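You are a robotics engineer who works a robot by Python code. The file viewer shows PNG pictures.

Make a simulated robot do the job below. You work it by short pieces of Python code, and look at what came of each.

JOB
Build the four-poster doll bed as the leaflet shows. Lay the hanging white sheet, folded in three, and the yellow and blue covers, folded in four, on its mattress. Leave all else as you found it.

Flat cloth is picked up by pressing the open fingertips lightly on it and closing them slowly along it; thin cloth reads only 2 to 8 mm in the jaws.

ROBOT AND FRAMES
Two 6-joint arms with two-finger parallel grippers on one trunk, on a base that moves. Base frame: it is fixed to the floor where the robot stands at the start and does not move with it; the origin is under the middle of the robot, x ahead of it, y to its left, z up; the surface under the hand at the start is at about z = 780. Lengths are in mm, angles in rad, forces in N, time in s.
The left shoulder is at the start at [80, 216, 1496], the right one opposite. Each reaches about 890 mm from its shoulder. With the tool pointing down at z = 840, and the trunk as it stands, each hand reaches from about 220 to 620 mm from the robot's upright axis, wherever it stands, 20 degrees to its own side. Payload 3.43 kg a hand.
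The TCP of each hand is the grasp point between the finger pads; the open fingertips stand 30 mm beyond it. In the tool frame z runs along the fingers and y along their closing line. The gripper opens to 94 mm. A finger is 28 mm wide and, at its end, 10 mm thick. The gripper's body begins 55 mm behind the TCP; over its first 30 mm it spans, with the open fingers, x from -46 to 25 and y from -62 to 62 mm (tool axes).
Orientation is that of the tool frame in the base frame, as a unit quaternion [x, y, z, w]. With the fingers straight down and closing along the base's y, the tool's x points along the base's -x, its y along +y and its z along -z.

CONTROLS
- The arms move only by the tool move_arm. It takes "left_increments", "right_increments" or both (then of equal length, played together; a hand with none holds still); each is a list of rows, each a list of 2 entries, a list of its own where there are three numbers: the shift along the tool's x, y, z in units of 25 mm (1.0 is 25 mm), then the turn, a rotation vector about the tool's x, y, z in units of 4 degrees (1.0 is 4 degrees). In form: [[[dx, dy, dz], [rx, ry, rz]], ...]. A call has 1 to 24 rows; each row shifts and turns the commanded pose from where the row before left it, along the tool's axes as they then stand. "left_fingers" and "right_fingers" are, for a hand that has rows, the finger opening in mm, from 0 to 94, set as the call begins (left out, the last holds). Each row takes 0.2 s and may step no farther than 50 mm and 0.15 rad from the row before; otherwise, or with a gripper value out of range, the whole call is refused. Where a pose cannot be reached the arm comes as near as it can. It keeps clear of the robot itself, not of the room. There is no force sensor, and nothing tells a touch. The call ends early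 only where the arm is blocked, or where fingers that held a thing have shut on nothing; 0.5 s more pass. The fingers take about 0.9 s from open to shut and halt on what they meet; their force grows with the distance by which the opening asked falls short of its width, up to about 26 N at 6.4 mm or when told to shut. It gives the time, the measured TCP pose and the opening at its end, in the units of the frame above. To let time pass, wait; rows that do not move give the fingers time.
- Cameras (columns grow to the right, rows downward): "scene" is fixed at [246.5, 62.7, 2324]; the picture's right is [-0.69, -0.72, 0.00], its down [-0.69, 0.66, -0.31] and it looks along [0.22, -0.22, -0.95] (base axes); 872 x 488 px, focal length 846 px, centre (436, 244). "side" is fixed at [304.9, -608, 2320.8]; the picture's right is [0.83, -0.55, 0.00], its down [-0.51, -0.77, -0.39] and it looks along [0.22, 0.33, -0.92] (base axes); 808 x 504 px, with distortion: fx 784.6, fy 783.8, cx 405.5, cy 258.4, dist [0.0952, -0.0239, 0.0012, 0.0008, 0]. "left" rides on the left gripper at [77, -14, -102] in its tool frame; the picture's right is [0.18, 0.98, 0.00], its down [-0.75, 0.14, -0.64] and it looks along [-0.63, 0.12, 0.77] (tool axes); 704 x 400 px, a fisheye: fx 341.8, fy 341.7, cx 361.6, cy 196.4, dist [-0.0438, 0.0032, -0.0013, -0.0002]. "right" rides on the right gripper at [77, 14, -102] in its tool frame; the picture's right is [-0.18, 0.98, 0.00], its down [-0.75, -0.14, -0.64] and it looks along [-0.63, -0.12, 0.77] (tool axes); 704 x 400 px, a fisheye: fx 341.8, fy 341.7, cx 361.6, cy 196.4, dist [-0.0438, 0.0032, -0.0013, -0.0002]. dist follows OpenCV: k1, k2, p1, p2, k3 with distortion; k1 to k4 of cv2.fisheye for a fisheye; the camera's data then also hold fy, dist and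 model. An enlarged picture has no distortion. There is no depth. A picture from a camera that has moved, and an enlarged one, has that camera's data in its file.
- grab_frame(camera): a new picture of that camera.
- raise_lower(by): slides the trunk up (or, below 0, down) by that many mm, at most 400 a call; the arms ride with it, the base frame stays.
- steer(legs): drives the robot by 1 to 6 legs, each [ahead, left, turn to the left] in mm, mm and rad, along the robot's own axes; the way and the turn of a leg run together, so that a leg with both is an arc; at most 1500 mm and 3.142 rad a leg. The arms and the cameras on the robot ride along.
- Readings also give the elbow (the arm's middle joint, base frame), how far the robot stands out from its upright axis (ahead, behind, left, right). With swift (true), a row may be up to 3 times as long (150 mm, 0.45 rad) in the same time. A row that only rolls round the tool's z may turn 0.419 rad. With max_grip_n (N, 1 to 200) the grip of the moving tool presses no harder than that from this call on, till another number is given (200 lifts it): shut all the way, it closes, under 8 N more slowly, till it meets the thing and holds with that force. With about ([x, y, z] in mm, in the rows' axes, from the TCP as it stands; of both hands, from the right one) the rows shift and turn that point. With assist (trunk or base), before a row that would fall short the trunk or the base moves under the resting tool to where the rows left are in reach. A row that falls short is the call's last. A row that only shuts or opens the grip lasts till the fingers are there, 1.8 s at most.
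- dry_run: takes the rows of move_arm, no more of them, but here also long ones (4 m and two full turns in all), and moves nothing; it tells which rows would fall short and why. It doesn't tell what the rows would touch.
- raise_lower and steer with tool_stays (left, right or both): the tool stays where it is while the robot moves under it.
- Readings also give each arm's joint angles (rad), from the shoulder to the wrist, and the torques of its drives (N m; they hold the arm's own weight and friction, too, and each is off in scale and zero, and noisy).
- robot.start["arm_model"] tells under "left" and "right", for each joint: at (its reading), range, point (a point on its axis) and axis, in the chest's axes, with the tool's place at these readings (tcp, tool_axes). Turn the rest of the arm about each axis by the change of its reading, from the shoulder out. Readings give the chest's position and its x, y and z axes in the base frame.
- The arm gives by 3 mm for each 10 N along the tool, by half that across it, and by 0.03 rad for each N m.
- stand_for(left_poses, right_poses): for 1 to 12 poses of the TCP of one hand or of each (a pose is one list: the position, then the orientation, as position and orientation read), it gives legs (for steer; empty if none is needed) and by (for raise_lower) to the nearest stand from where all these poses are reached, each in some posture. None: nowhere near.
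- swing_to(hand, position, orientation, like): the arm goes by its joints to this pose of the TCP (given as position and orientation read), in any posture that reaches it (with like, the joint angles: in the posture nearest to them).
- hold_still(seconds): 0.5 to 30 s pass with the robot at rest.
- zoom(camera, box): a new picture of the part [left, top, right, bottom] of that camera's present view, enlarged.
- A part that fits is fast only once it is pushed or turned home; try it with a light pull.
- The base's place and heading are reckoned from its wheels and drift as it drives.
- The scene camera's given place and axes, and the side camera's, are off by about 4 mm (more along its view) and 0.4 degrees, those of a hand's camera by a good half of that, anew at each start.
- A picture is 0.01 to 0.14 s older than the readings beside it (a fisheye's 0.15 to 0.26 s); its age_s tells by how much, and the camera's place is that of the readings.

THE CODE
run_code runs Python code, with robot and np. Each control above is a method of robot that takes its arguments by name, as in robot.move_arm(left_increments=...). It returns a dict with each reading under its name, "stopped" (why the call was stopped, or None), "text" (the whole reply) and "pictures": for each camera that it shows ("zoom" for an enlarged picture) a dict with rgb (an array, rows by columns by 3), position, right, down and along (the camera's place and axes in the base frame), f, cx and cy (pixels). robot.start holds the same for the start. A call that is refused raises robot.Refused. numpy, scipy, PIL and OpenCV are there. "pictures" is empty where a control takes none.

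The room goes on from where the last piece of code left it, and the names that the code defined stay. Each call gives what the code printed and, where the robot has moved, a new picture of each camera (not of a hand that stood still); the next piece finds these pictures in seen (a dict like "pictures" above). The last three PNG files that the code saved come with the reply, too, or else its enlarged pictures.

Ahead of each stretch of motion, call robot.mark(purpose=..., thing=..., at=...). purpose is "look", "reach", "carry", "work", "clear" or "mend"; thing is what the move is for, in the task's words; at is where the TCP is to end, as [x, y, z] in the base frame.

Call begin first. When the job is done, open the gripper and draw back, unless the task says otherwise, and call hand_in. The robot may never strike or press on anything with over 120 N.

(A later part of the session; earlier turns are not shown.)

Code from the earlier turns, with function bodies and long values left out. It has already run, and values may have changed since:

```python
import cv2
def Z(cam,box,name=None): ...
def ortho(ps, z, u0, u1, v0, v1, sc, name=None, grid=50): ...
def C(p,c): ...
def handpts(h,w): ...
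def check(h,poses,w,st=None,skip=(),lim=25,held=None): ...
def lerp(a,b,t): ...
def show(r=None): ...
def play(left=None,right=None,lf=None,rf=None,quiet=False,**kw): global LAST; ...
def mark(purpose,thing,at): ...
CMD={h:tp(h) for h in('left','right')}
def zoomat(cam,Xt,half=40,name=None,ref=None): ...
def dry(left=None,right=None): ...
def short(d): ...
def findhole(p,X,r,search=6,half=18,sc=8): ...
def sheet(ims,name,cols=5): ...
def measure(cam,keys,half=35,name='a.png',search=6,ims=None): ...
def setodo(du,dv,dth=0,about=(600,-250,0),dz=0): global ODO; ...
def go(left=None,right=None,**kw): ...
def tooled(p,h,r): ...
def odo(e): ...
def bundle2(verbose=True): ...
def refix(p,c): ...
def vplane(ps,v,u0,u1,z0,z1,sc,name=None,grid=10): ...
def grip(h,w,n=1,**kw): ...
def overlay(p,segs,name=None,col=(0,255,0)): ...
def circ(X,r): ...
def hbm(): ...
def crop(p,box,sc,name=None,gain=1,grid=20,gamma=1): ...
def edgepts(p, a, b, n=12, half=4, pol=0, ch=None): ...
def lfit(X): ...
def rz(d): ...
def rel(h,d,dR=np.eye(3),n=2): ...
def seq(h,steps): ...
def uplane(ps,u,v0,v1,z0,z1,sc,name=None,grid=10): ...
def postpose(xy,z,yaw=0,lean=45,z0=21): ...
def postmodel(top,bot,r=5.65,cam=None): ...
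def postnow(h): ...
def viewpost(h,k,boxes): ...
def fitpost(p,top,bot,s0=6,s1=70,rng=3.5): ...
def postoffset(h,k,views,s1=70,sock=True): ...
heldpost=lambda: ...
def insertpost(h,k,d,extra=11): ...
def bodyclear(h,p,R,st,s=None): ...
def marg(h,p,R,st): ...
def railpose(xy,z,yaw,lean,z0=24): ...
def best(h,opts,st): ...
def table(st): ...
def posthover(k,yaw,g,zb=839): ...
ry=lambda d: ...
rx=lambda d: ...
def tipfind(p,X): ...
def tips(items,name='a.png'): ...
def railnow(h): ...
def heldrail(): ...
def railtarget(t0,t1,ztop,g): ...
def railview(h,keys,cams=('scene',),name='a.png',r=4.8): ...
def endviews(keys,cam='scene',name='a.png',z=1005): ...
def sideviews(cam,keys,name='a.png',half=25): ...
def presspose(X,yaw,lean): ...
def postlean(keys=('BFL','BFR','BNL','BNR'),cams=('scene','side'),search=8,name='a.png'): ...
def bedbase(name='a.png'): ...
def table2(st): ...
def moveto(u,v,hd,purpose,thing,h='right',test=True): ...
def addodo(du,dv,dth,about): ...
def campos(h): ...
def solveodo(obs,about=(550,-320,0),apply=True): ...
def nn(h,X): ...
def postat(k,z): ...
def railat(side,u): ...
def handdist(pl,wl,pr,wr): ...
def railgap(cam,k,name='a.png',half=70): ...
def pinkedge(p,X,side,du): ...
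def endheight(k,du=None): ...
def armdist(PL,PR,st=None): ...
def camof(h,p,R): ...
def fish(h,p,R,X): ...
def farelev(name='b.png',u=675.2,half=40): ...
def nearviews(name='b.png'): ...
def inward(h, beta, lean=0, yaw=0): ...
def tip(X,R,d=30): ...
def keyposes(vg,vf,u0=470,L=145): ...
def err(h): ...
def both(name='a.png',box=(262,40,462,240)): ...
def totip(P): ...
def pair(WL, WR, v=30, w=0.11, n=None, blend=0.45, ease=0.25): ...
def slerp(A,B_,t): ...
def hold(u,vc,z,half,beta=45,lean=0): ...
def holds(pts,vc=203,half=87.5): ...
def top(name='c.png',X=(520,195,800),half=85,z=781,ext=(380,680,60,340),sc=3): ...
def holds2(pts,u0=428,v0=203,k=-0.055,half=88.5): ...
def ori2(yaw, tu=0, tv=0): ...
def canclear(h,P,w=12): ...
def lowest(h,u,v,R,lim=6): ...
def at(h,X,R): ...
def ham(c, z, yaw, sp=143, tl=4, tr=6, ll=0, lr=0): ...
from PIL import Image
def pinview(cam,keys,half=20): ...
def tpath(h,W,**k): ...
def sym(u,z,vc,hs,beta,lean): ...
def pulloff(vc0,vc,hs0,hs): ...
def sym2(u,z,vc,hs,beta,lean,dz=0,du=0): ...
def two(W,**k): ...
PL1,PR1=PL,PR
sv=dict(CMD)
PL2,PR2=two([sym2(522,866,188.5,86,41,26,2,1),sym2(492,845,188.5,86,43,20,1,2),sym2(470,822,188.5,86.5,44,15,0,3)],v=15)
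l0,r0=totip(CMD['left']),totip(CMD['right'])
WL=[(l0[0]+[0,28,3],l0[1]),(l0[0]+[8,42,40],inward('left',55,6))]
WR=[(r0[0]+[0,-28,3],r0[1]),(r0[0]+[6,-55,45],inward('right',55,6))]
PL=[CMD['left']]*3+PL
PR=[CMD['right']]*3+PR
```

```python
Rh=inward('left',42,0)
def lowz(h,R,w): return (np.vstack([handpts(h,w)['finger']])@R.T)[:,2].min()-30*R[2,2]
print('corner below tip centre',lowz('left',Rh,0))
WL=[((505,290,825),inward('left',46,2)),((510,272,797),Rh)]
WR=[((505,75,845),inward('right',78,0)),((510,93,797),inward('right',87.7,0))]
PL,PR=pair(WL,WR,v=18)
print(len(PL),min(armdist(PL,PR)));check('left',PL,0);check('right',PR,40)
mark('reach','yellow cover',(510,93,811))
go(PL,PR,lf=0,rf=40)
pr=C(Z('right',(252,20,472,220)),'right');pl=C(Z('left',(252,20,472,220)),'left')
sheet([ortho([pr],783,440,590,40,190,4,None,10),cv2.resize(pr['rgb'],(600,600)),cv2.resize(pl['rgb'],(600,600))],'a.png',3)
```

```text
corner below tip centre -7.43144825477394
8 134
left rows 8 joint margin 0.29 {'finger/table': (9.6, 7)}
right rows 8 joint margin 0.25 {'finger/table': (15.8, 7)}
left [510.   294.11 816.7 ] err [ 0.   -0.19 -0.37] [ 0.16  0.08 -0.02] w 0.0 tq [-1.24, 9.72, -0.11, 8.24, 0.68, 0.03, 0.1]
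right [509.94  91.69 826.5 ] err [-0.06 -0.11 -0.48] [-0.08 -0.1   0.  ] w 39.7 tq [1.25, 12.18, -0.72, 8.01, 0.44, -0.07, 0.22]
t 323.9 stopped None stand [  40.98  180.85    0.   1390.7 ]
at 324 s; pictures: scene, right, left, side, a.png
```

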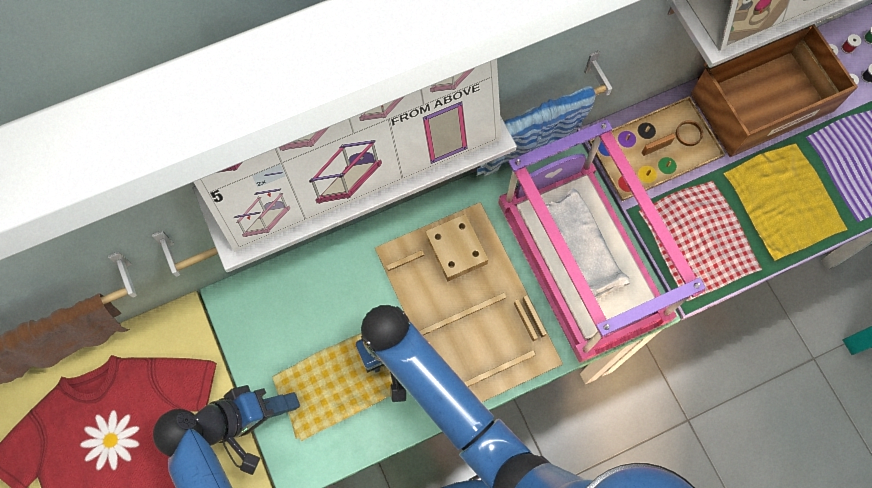

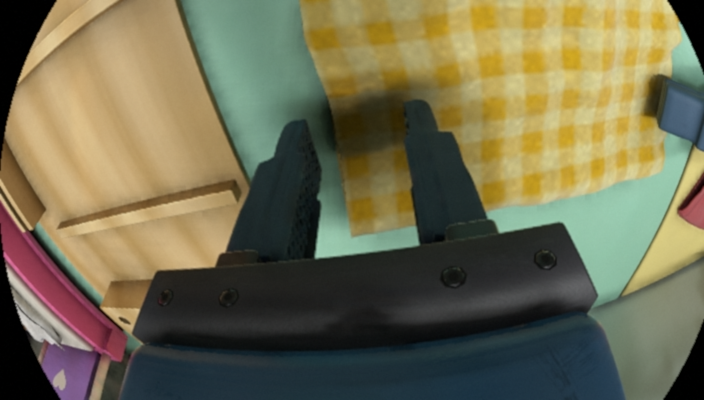

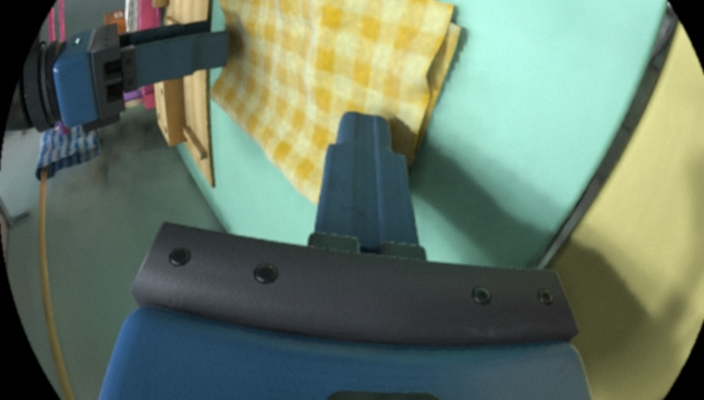

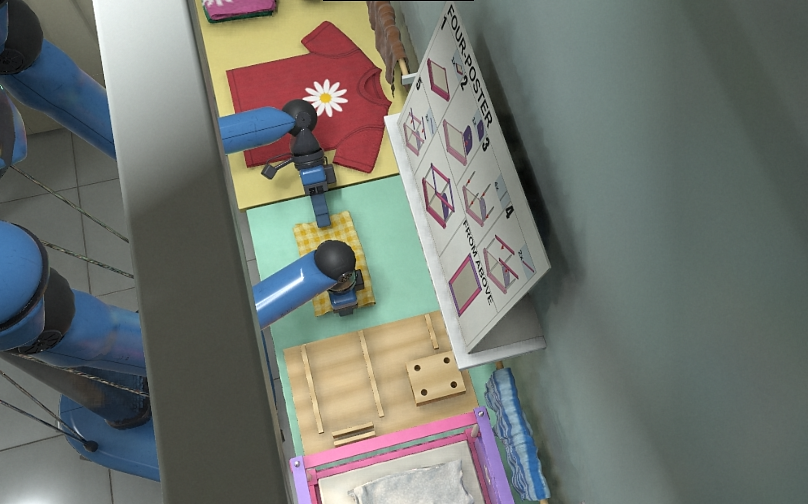

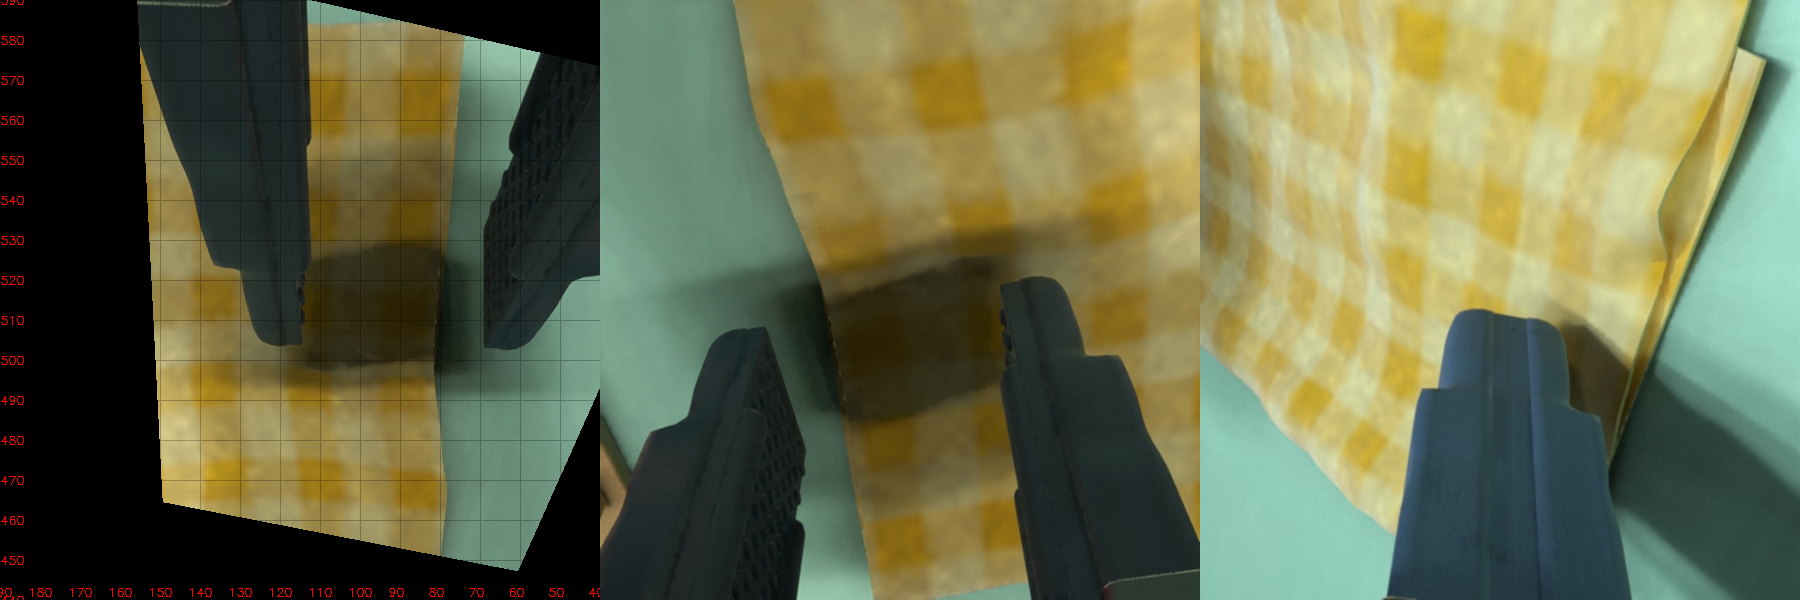

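```python
PL,PR=pair([((510,272,789.3),Rh)],[((510,93,780.8),inward('right',87.7,0))],v=6)
go(PL,PR)
_=both('a.png',(252,20,472,220))
```

```text
left [510.26 294.3  809.1 ] err [ 0.26  0.   -0.27] [ 0.16  0.08 -0.02] w 0.0 tq [-1.24, 10.31, -0.23, 7.39, 0.7, 0.01, 0.05]
right [509.69  92.13 811.4 ] err [-0.31  0.33  0.62] [-0.21 -0.   -0.11] w 39.7 tq [1.15, 11.07, -0.79, 7.43, 0.25, 0.13, 0.17]
t 325.8 stopped None stand [  40.28  181.04    0.   1390.7 ]
at 326 s; pictures: scene, right, left, side, a.png
```

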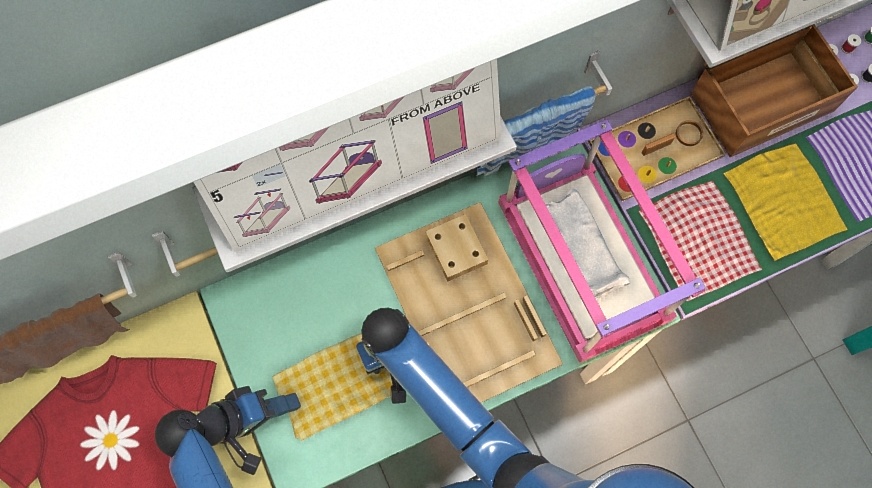

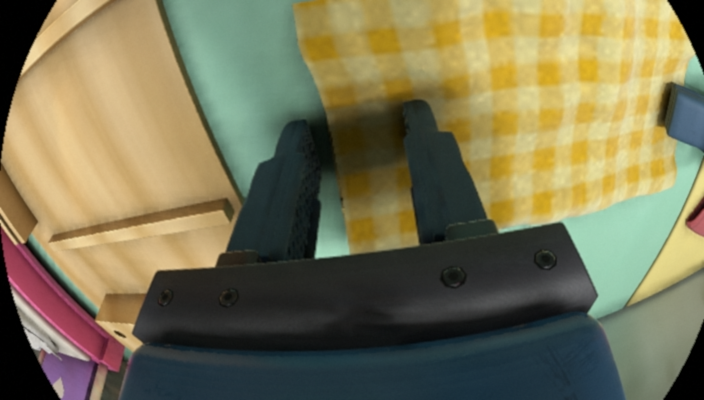

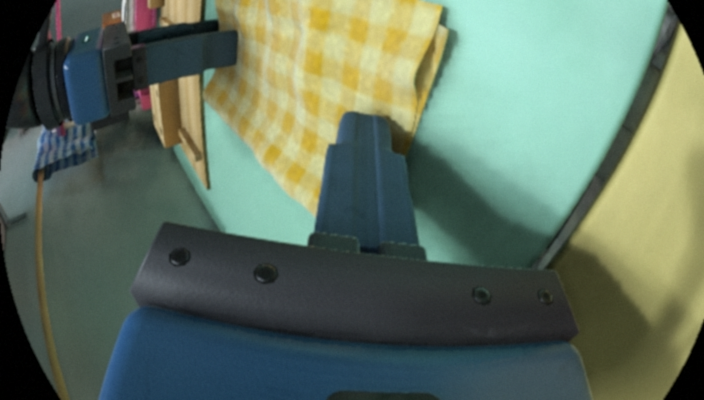

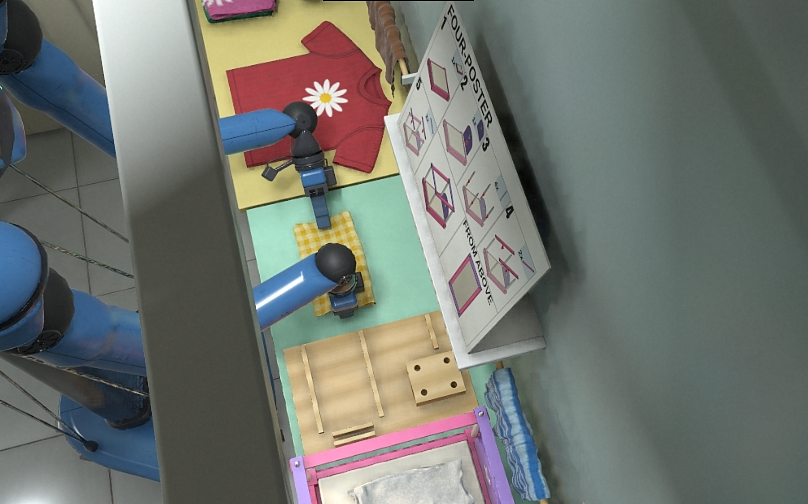

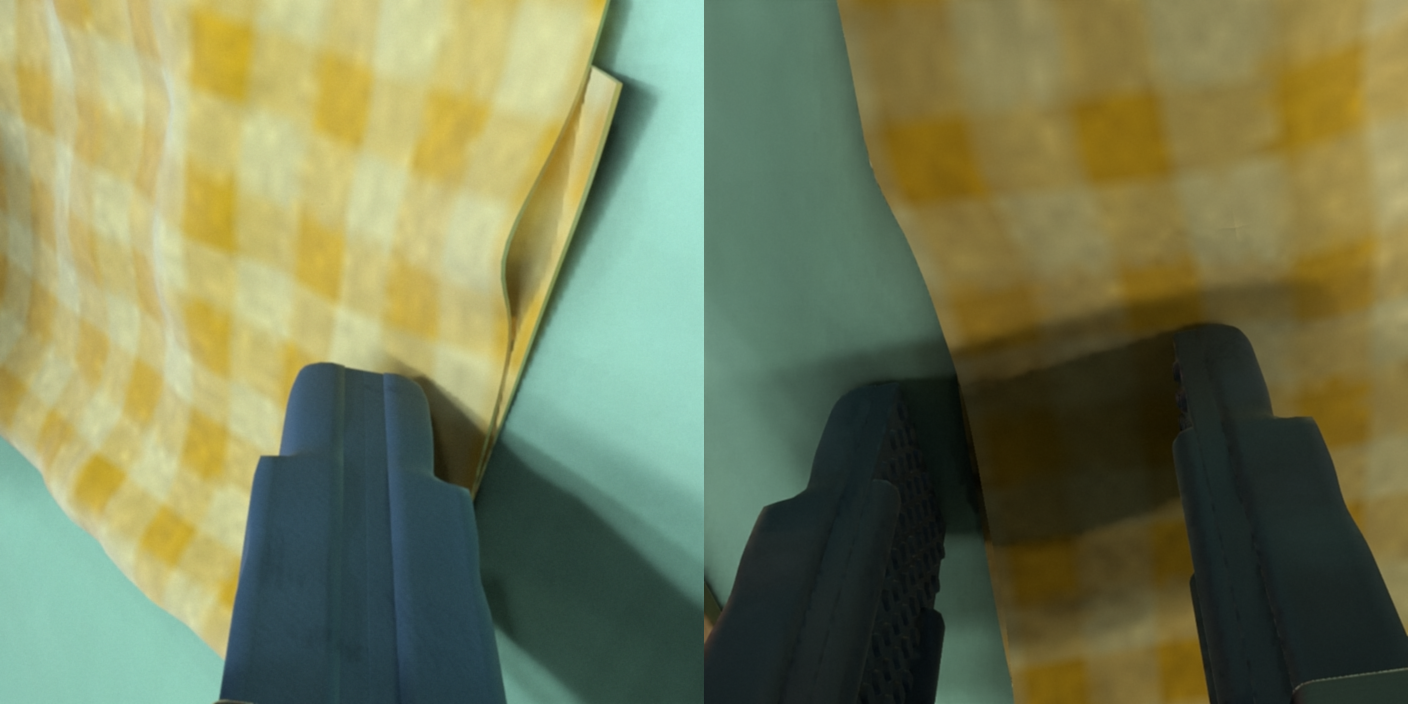

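```python
mark('work','yellow cover',(510,111,811))
Lp=tip((510,272,787.0),Rh)
a=tip((510,103.5,780.5),inward('right',86.7,0));b=tip((510,111,780.3),inward('right',85.3,0))
play([Lp,Lp],[lerp(CMD['right'],a,0.6),a],rf=19)
p1=Z('right',(252,20,472,220))
play(None,[lerp(a,b,0.6),b,b],rf=0)
p2=Z('right',(252,20,472,220));p3=Z('left',(170,0,330,130))
sheet([cv2.resize(p['rgb'],(600,600)) for p in(p1,p2,p3)],'a.png',3)
```

```text
left [510.26 294.3  808.6 ] err [0.26 0.   1.53] [ 0.06  0.02 -0.11] w 0.0 tq [-0.51, 8.75, -0.28, 6.31, -0.01, 0.37, -0.06]
right [509.95 102.34 811.4 ] err [-0.05  0.57  0.95] [-0.02 -0.16 -0.02] w 18.6 tq [1.39, 10.28, -0.73, 7.39, 0.41, -0.04, 0.16]
t 326.9 stopped None stand [  40.    180.62    0.   1390.7 ]
left [510.32 294.42 808.6 ] err [0.32 0.13 1.53] [-0.09 -0.   -0.12] w 0.0 tq [-0.51, 8.45, -0.13, 6.72, -0.04, 0.27, 0.04]
right [510.51 108.86 811.6 ] err [0.51 0.32 1.4 ] [-0.14 -0.18 -0.13] w 3.0 tq [0.32, 9.94, -0.74, 6.32, 0.31, 0.03, 0.17]
t 327.6 stopped None stand [  39.84  181.1     0.   1390.7 ]
at 328 s; pictures: scene, right, side, a.png
```

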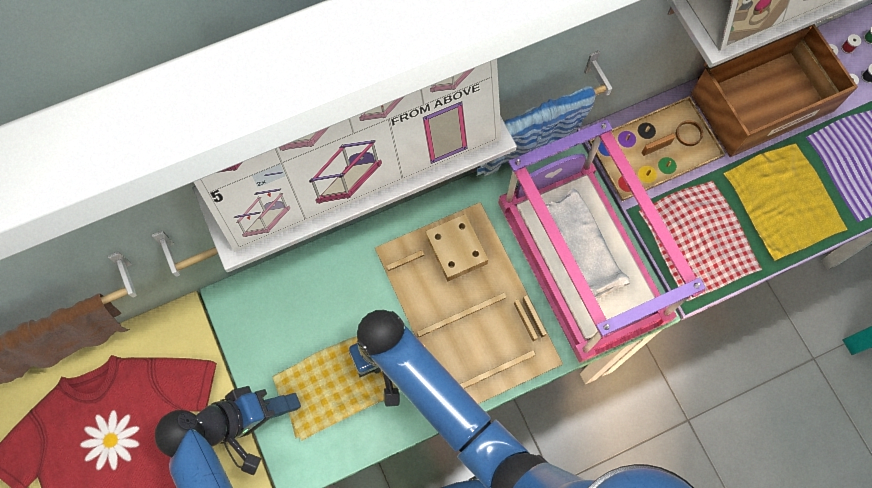

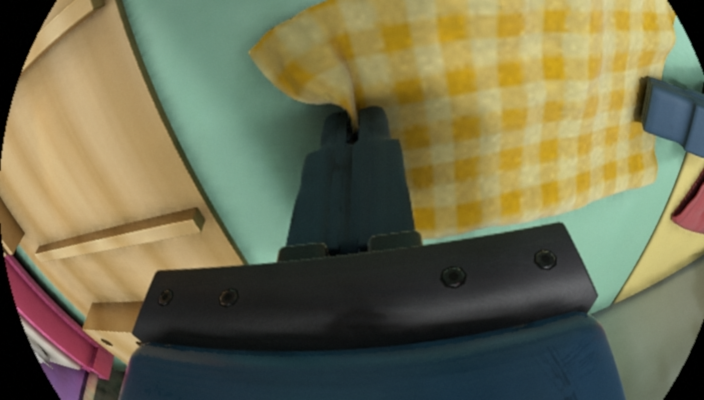

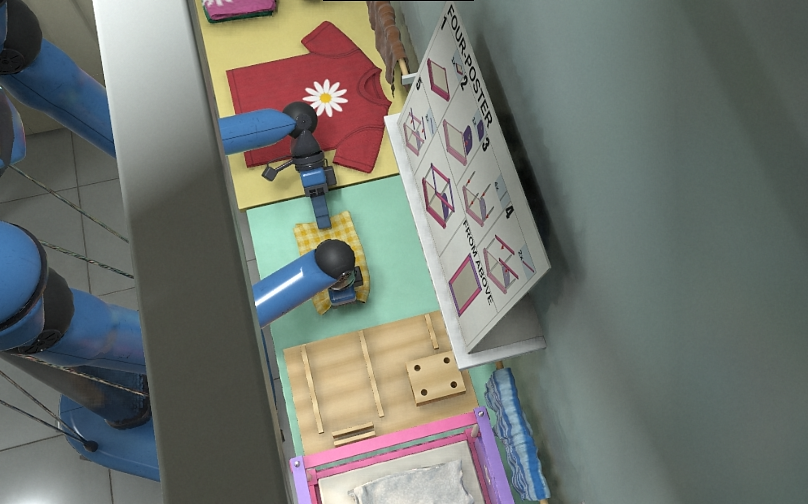

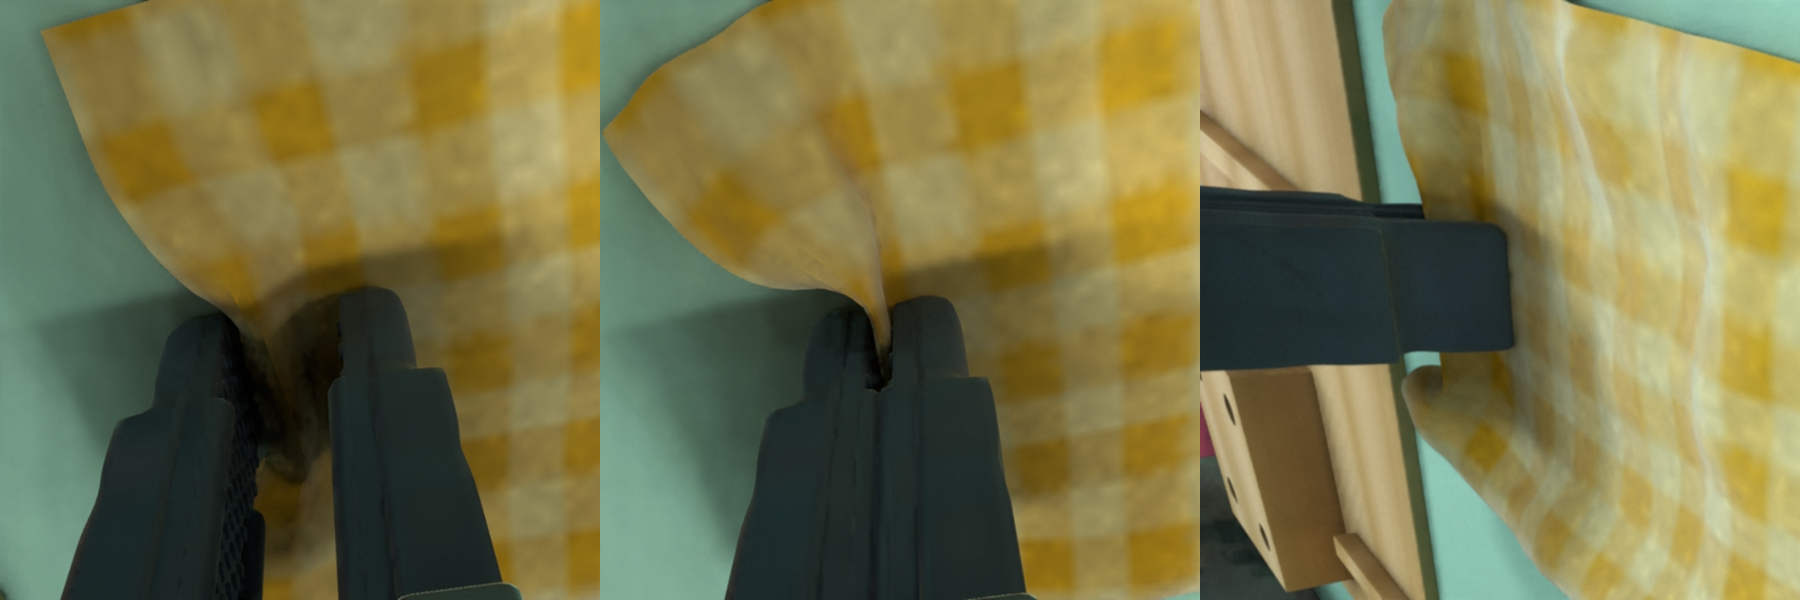

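```python
PR=tpath('right',[((510,116,800),inward('right',83,0)),((510,135,835),inward('right',82,0)),((510,170,862),inward('right',86,0))],v=15)
print(armdist([CMD['left']],PR))
mark('work','yellow cover',(510,262,832))
go(None,PR)
pd=C(zoomat('side',(510,170,820),45),'side');pl=C(Z('left',(120,0,440,200)),'left')
sheet([cv2.resize(pd['rgb'],None,fx=704/pd['rgb'].shape[0],fy=704/pd['rgb'].shape[0])[:704],pl['rgb']],'a.png',2)
```

```text
[116, 115, 110, 105, 100, 94, 88, 85, 84]
left [510.35 294.33 808.6 ] err [0.35 0.03 1.53] [-0.09 -0.   -0.12] w 0.0 tq [-0.45, 8.27, -0.18, 6.41, 0.01, 0.36, -0.02]
right [509.78 167.99 891.  ] err [-0.22  0.09 -0.93] [ 0.05  0.08 -0.12] w 3.0 tq [0.77, 13.41, -0.77, 8.72, 0.49, -0.18, 0.23]
t 330.0 stopped None stand [  40.25  180.81    0.   1390.7 ]
at 330 s; pictures: scene, right, side, a.png
```

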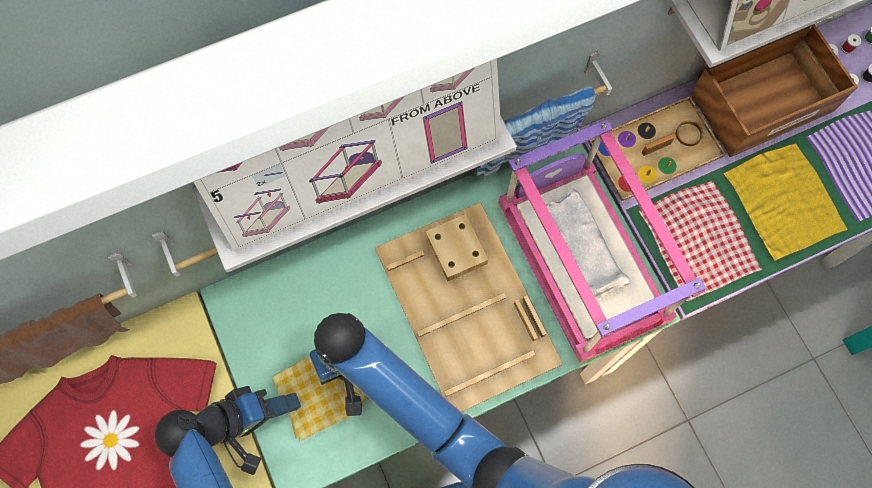

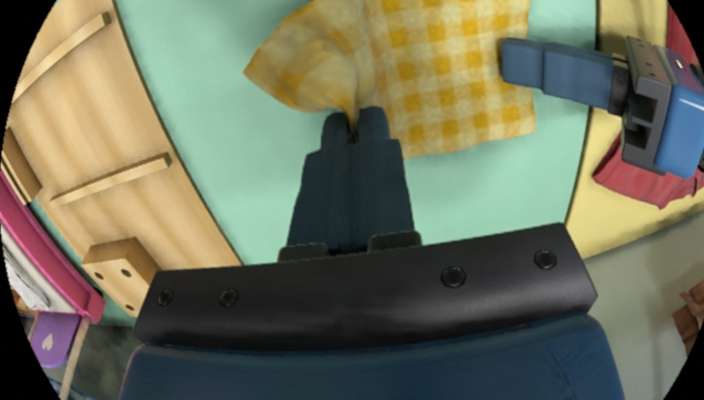

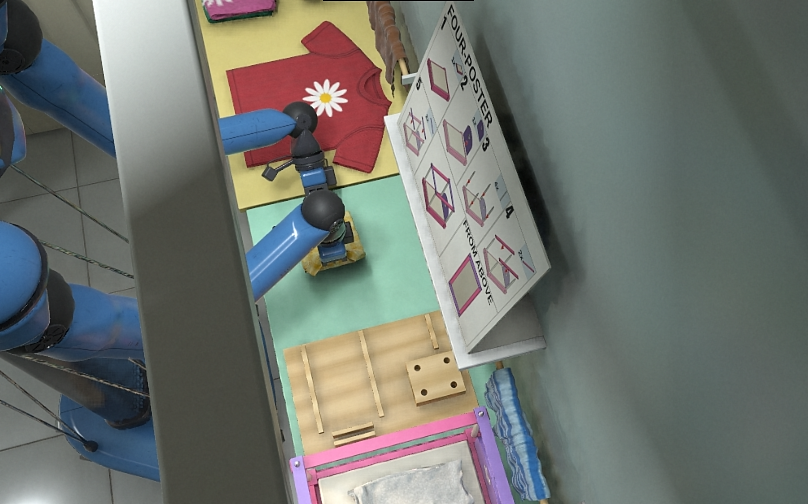

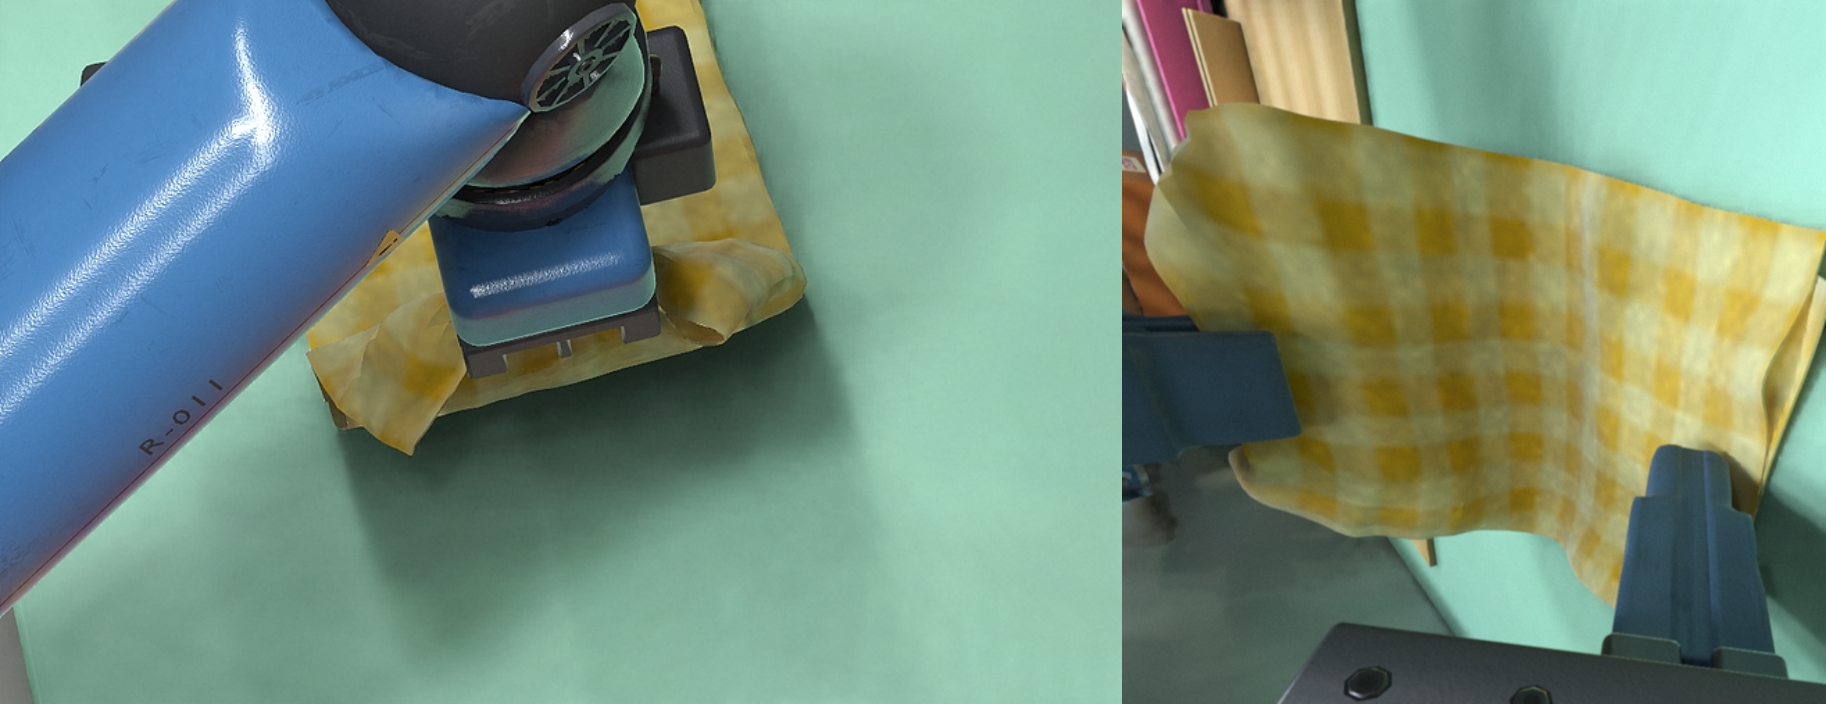

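```python
ps,pd=top('c.png',X=(500,170,820),half=45,z=784,ext=(420,600,100,260),sc=4.5)
pr=C(Z('right',(220,0,420,160)),'right');Image.fromarray(pr['rgb']).save('a.png')
```

```text
at 330 s; pictures: c.png, a.png
```

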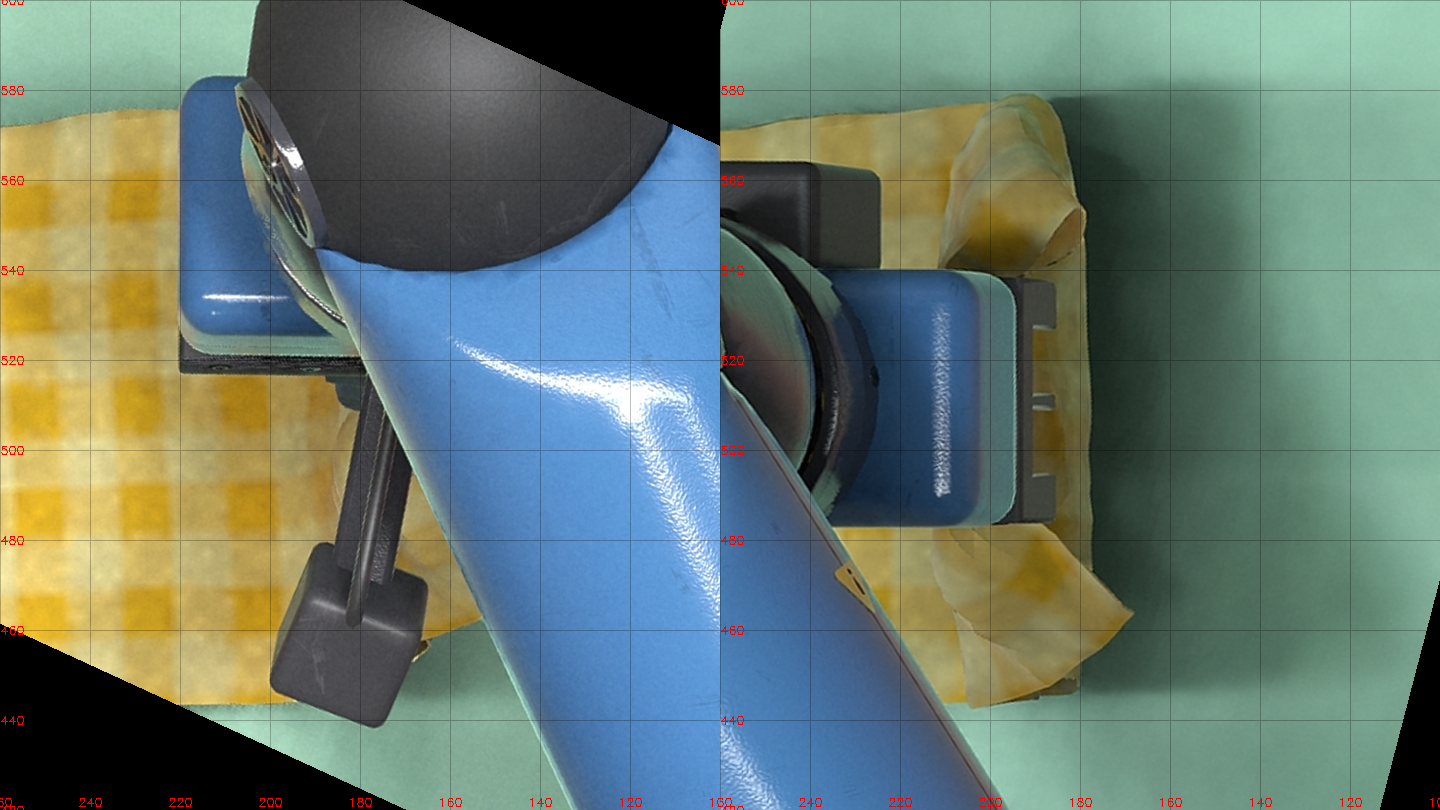

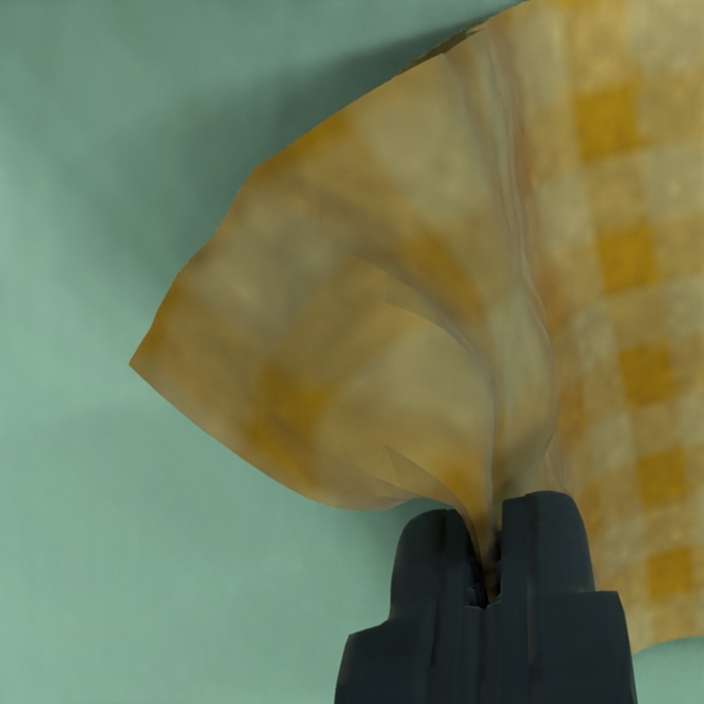

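```python
PR=tpath('right',[((510,205,862),ori2(0,0,-6)),((509,232,848),ori2(0,0,-15)),((508,250,828),ori2(0,0,-22))],v=12,w=0.07)
PL=[CMD['left']]*2+tpath('left',[((510,290,803),Rh),((505,385,822),inward('left',35,0))],n=len(PR)-2)
print(len(PR),armdist(PL,PR),short(dry(PL,PR)));check('left',PL,0);check('right',PR,4)
```

```text
10 [80, 73, 65, 58, 59, 63, 65, 68, 66, 64] every row is in reach
left rows 10 joint margin 0.15 {'finger/table': (-0.4, 1)}
right rows 10 joint margin 0.15 {}
at 330 s; pictures: scene, side
```

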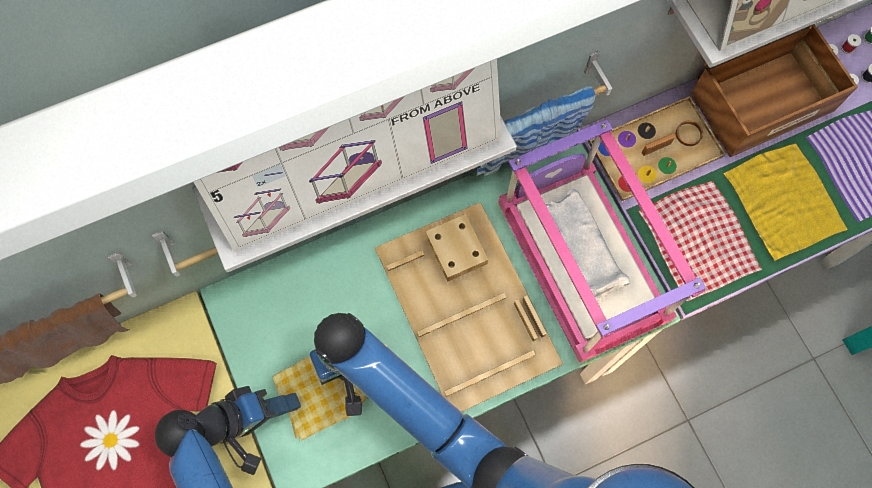

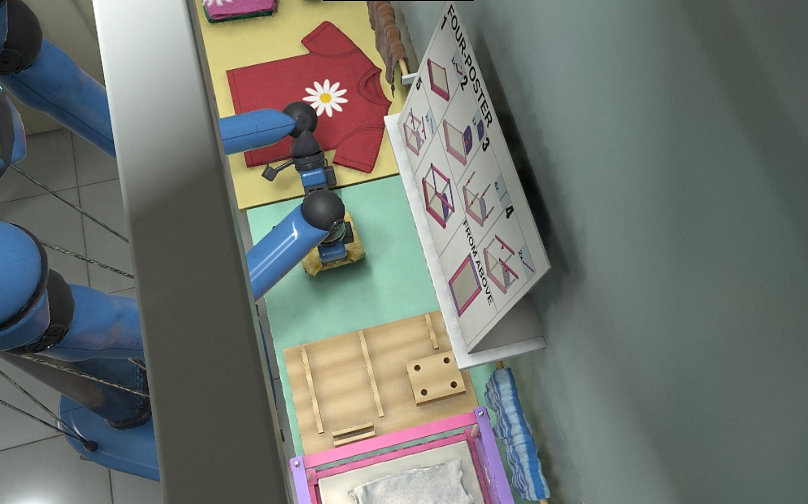

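```python
go(PL,PR)
def foldview(zz=784,ext=(420,600,150,330)):
    global ps,pd,pl,pr
    X=((ext[0]+ext[1])/2,(ext[2]+ext[3])/2,800)
    ps=C(zoomat('scene',X,45),'scene');pd=C(zoomat('side',X,42),'side')
    pl=C(zoomat('left',X,130),'left');pr=C(zoomat('right',X,150),'right')
    o=[cv2.resize(ortho([p],zz,*ext,4,None,20),(704,704)) for p in(ps,pd)]
    sheet(o+[pl['rgb'],pr['rgb']],'a.png',2)
foldview()
```

```text
left [504.71 409.61 838.7 ] err [-0.29  0.04 -0.51] [-0.16  0.03 -0.05] w 0.0 tq [-1.17, 12.1, -0.43, 7.21, 0.7, -0.15, -0.02]
right [507.81 261.94 855.3 ] err [-0.19  0.7  -0.52] [ 0.15  0.01 -0.22] w 3.0 tq [1.56, 19.12, -0.73, 8.18, -0.04, -0.56, 0.14]
t 332.5 stopped None stand [  40.92  181.04    0.   1390.7 ]
at 332 s; pictures: scene, right, left, side, a.png
```

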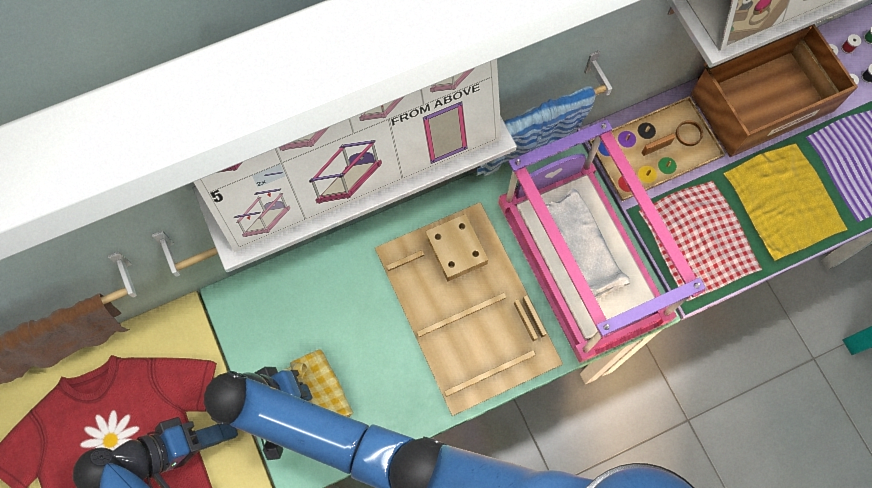

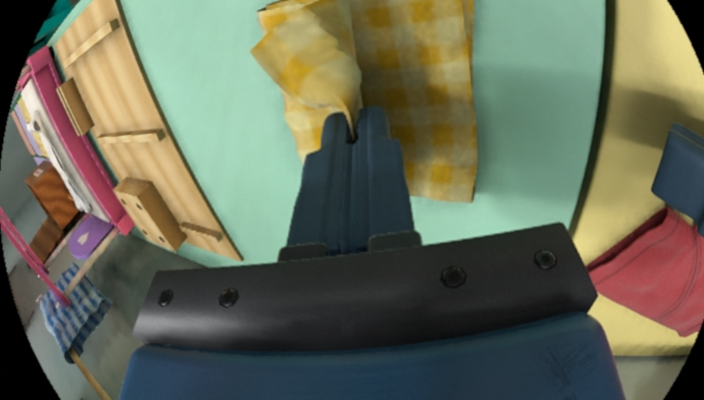

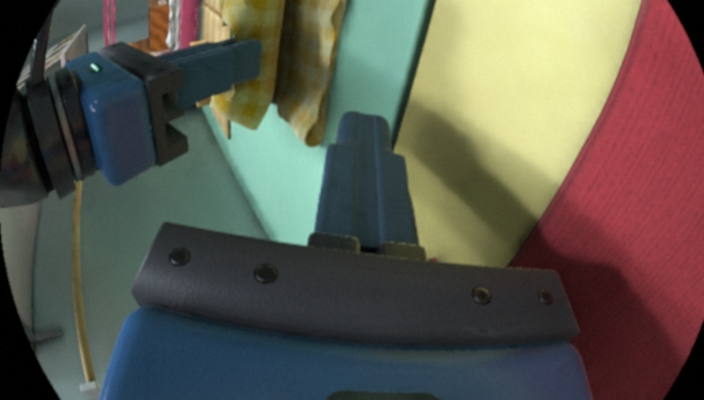

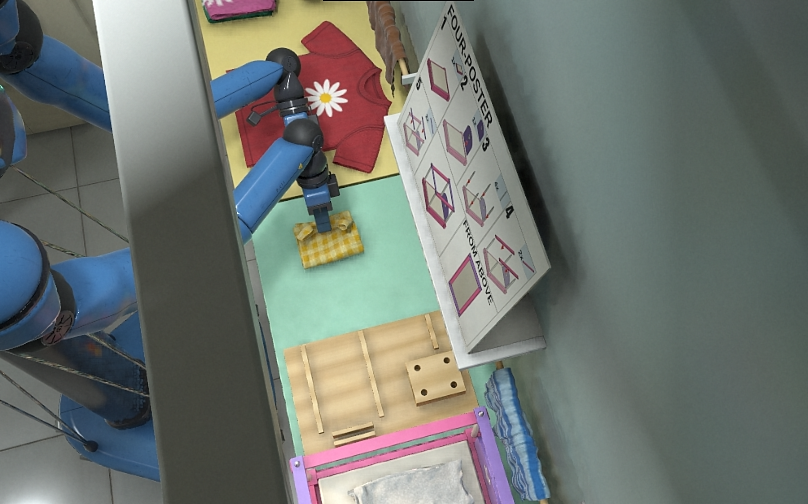

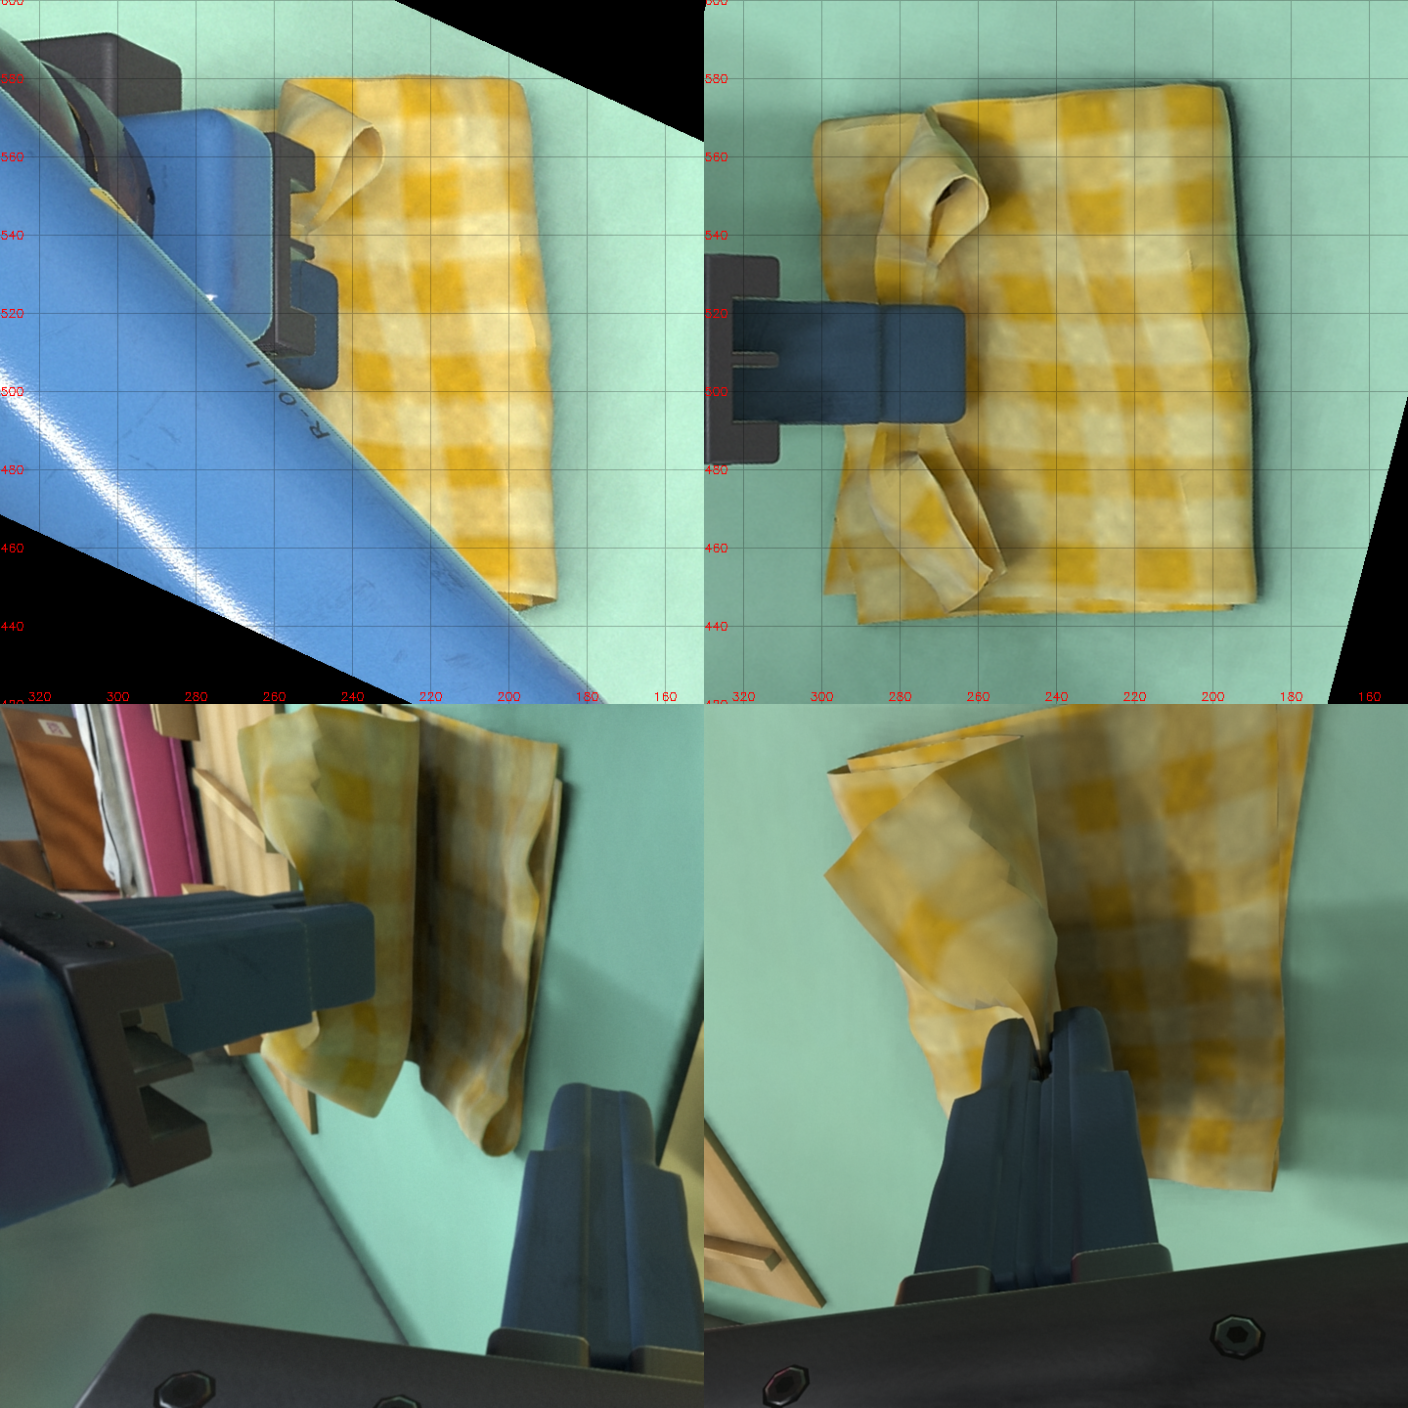

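```python
PR=tpath('right',[((507,265,810),ori2(0,0,-23))],v=10)
print(armdist([CMD['left']],PR))
go(None,PR)
r0=totip(CMD['right'])
PR=[CMD['right']]*2+[tip(r0[0]+[0,d,0],r0[1]) for d in(4,8)]
go(None,PR,rf=28)
foldview()
```

```text
[57, 46, 39]
left [505.19 409.77 838.3 ] err [ 0.19  0.2  -0.91] [-0.06  0.05 -0.05] w 0.0 tq [-0.92, 11.52, -0.05, 7.21, 0.8, -0.25, 0.03]
right [506.71 276.87 836.6 ] err [-0.29  0.14 -1.02] [ 0.09 -0.05 -0.25] w 3.0 tq [0.39, 20.07, -0.79, 7.58, -0.03, -0.46, 0.23]
t 333.6 stopped None stand [  40.92  181.04    0.   1390.7 ]
left [505.22 409.99 838.2 ] err [ 0.22  0.42 -1.01] [-0.06  0.05 -0.05] w 0.0 tq [-0.95, 11.48, -0.41, 7.47, 0.77, -0.25, 0.04]
right [506.67 285.5  836.7 ] err [-0.33  0.78 -0.92] [ 0.09 -0.05 -0.25] w 27.9 tq [0.91, 20.4, -0.76, 7.56, -0.12, -0.58, 0.2]
t 335.3 stopped None stand [  41.04  181.29    0.   1390.7 ]
at 335 s; pictures: scene, right, side, a.png
```

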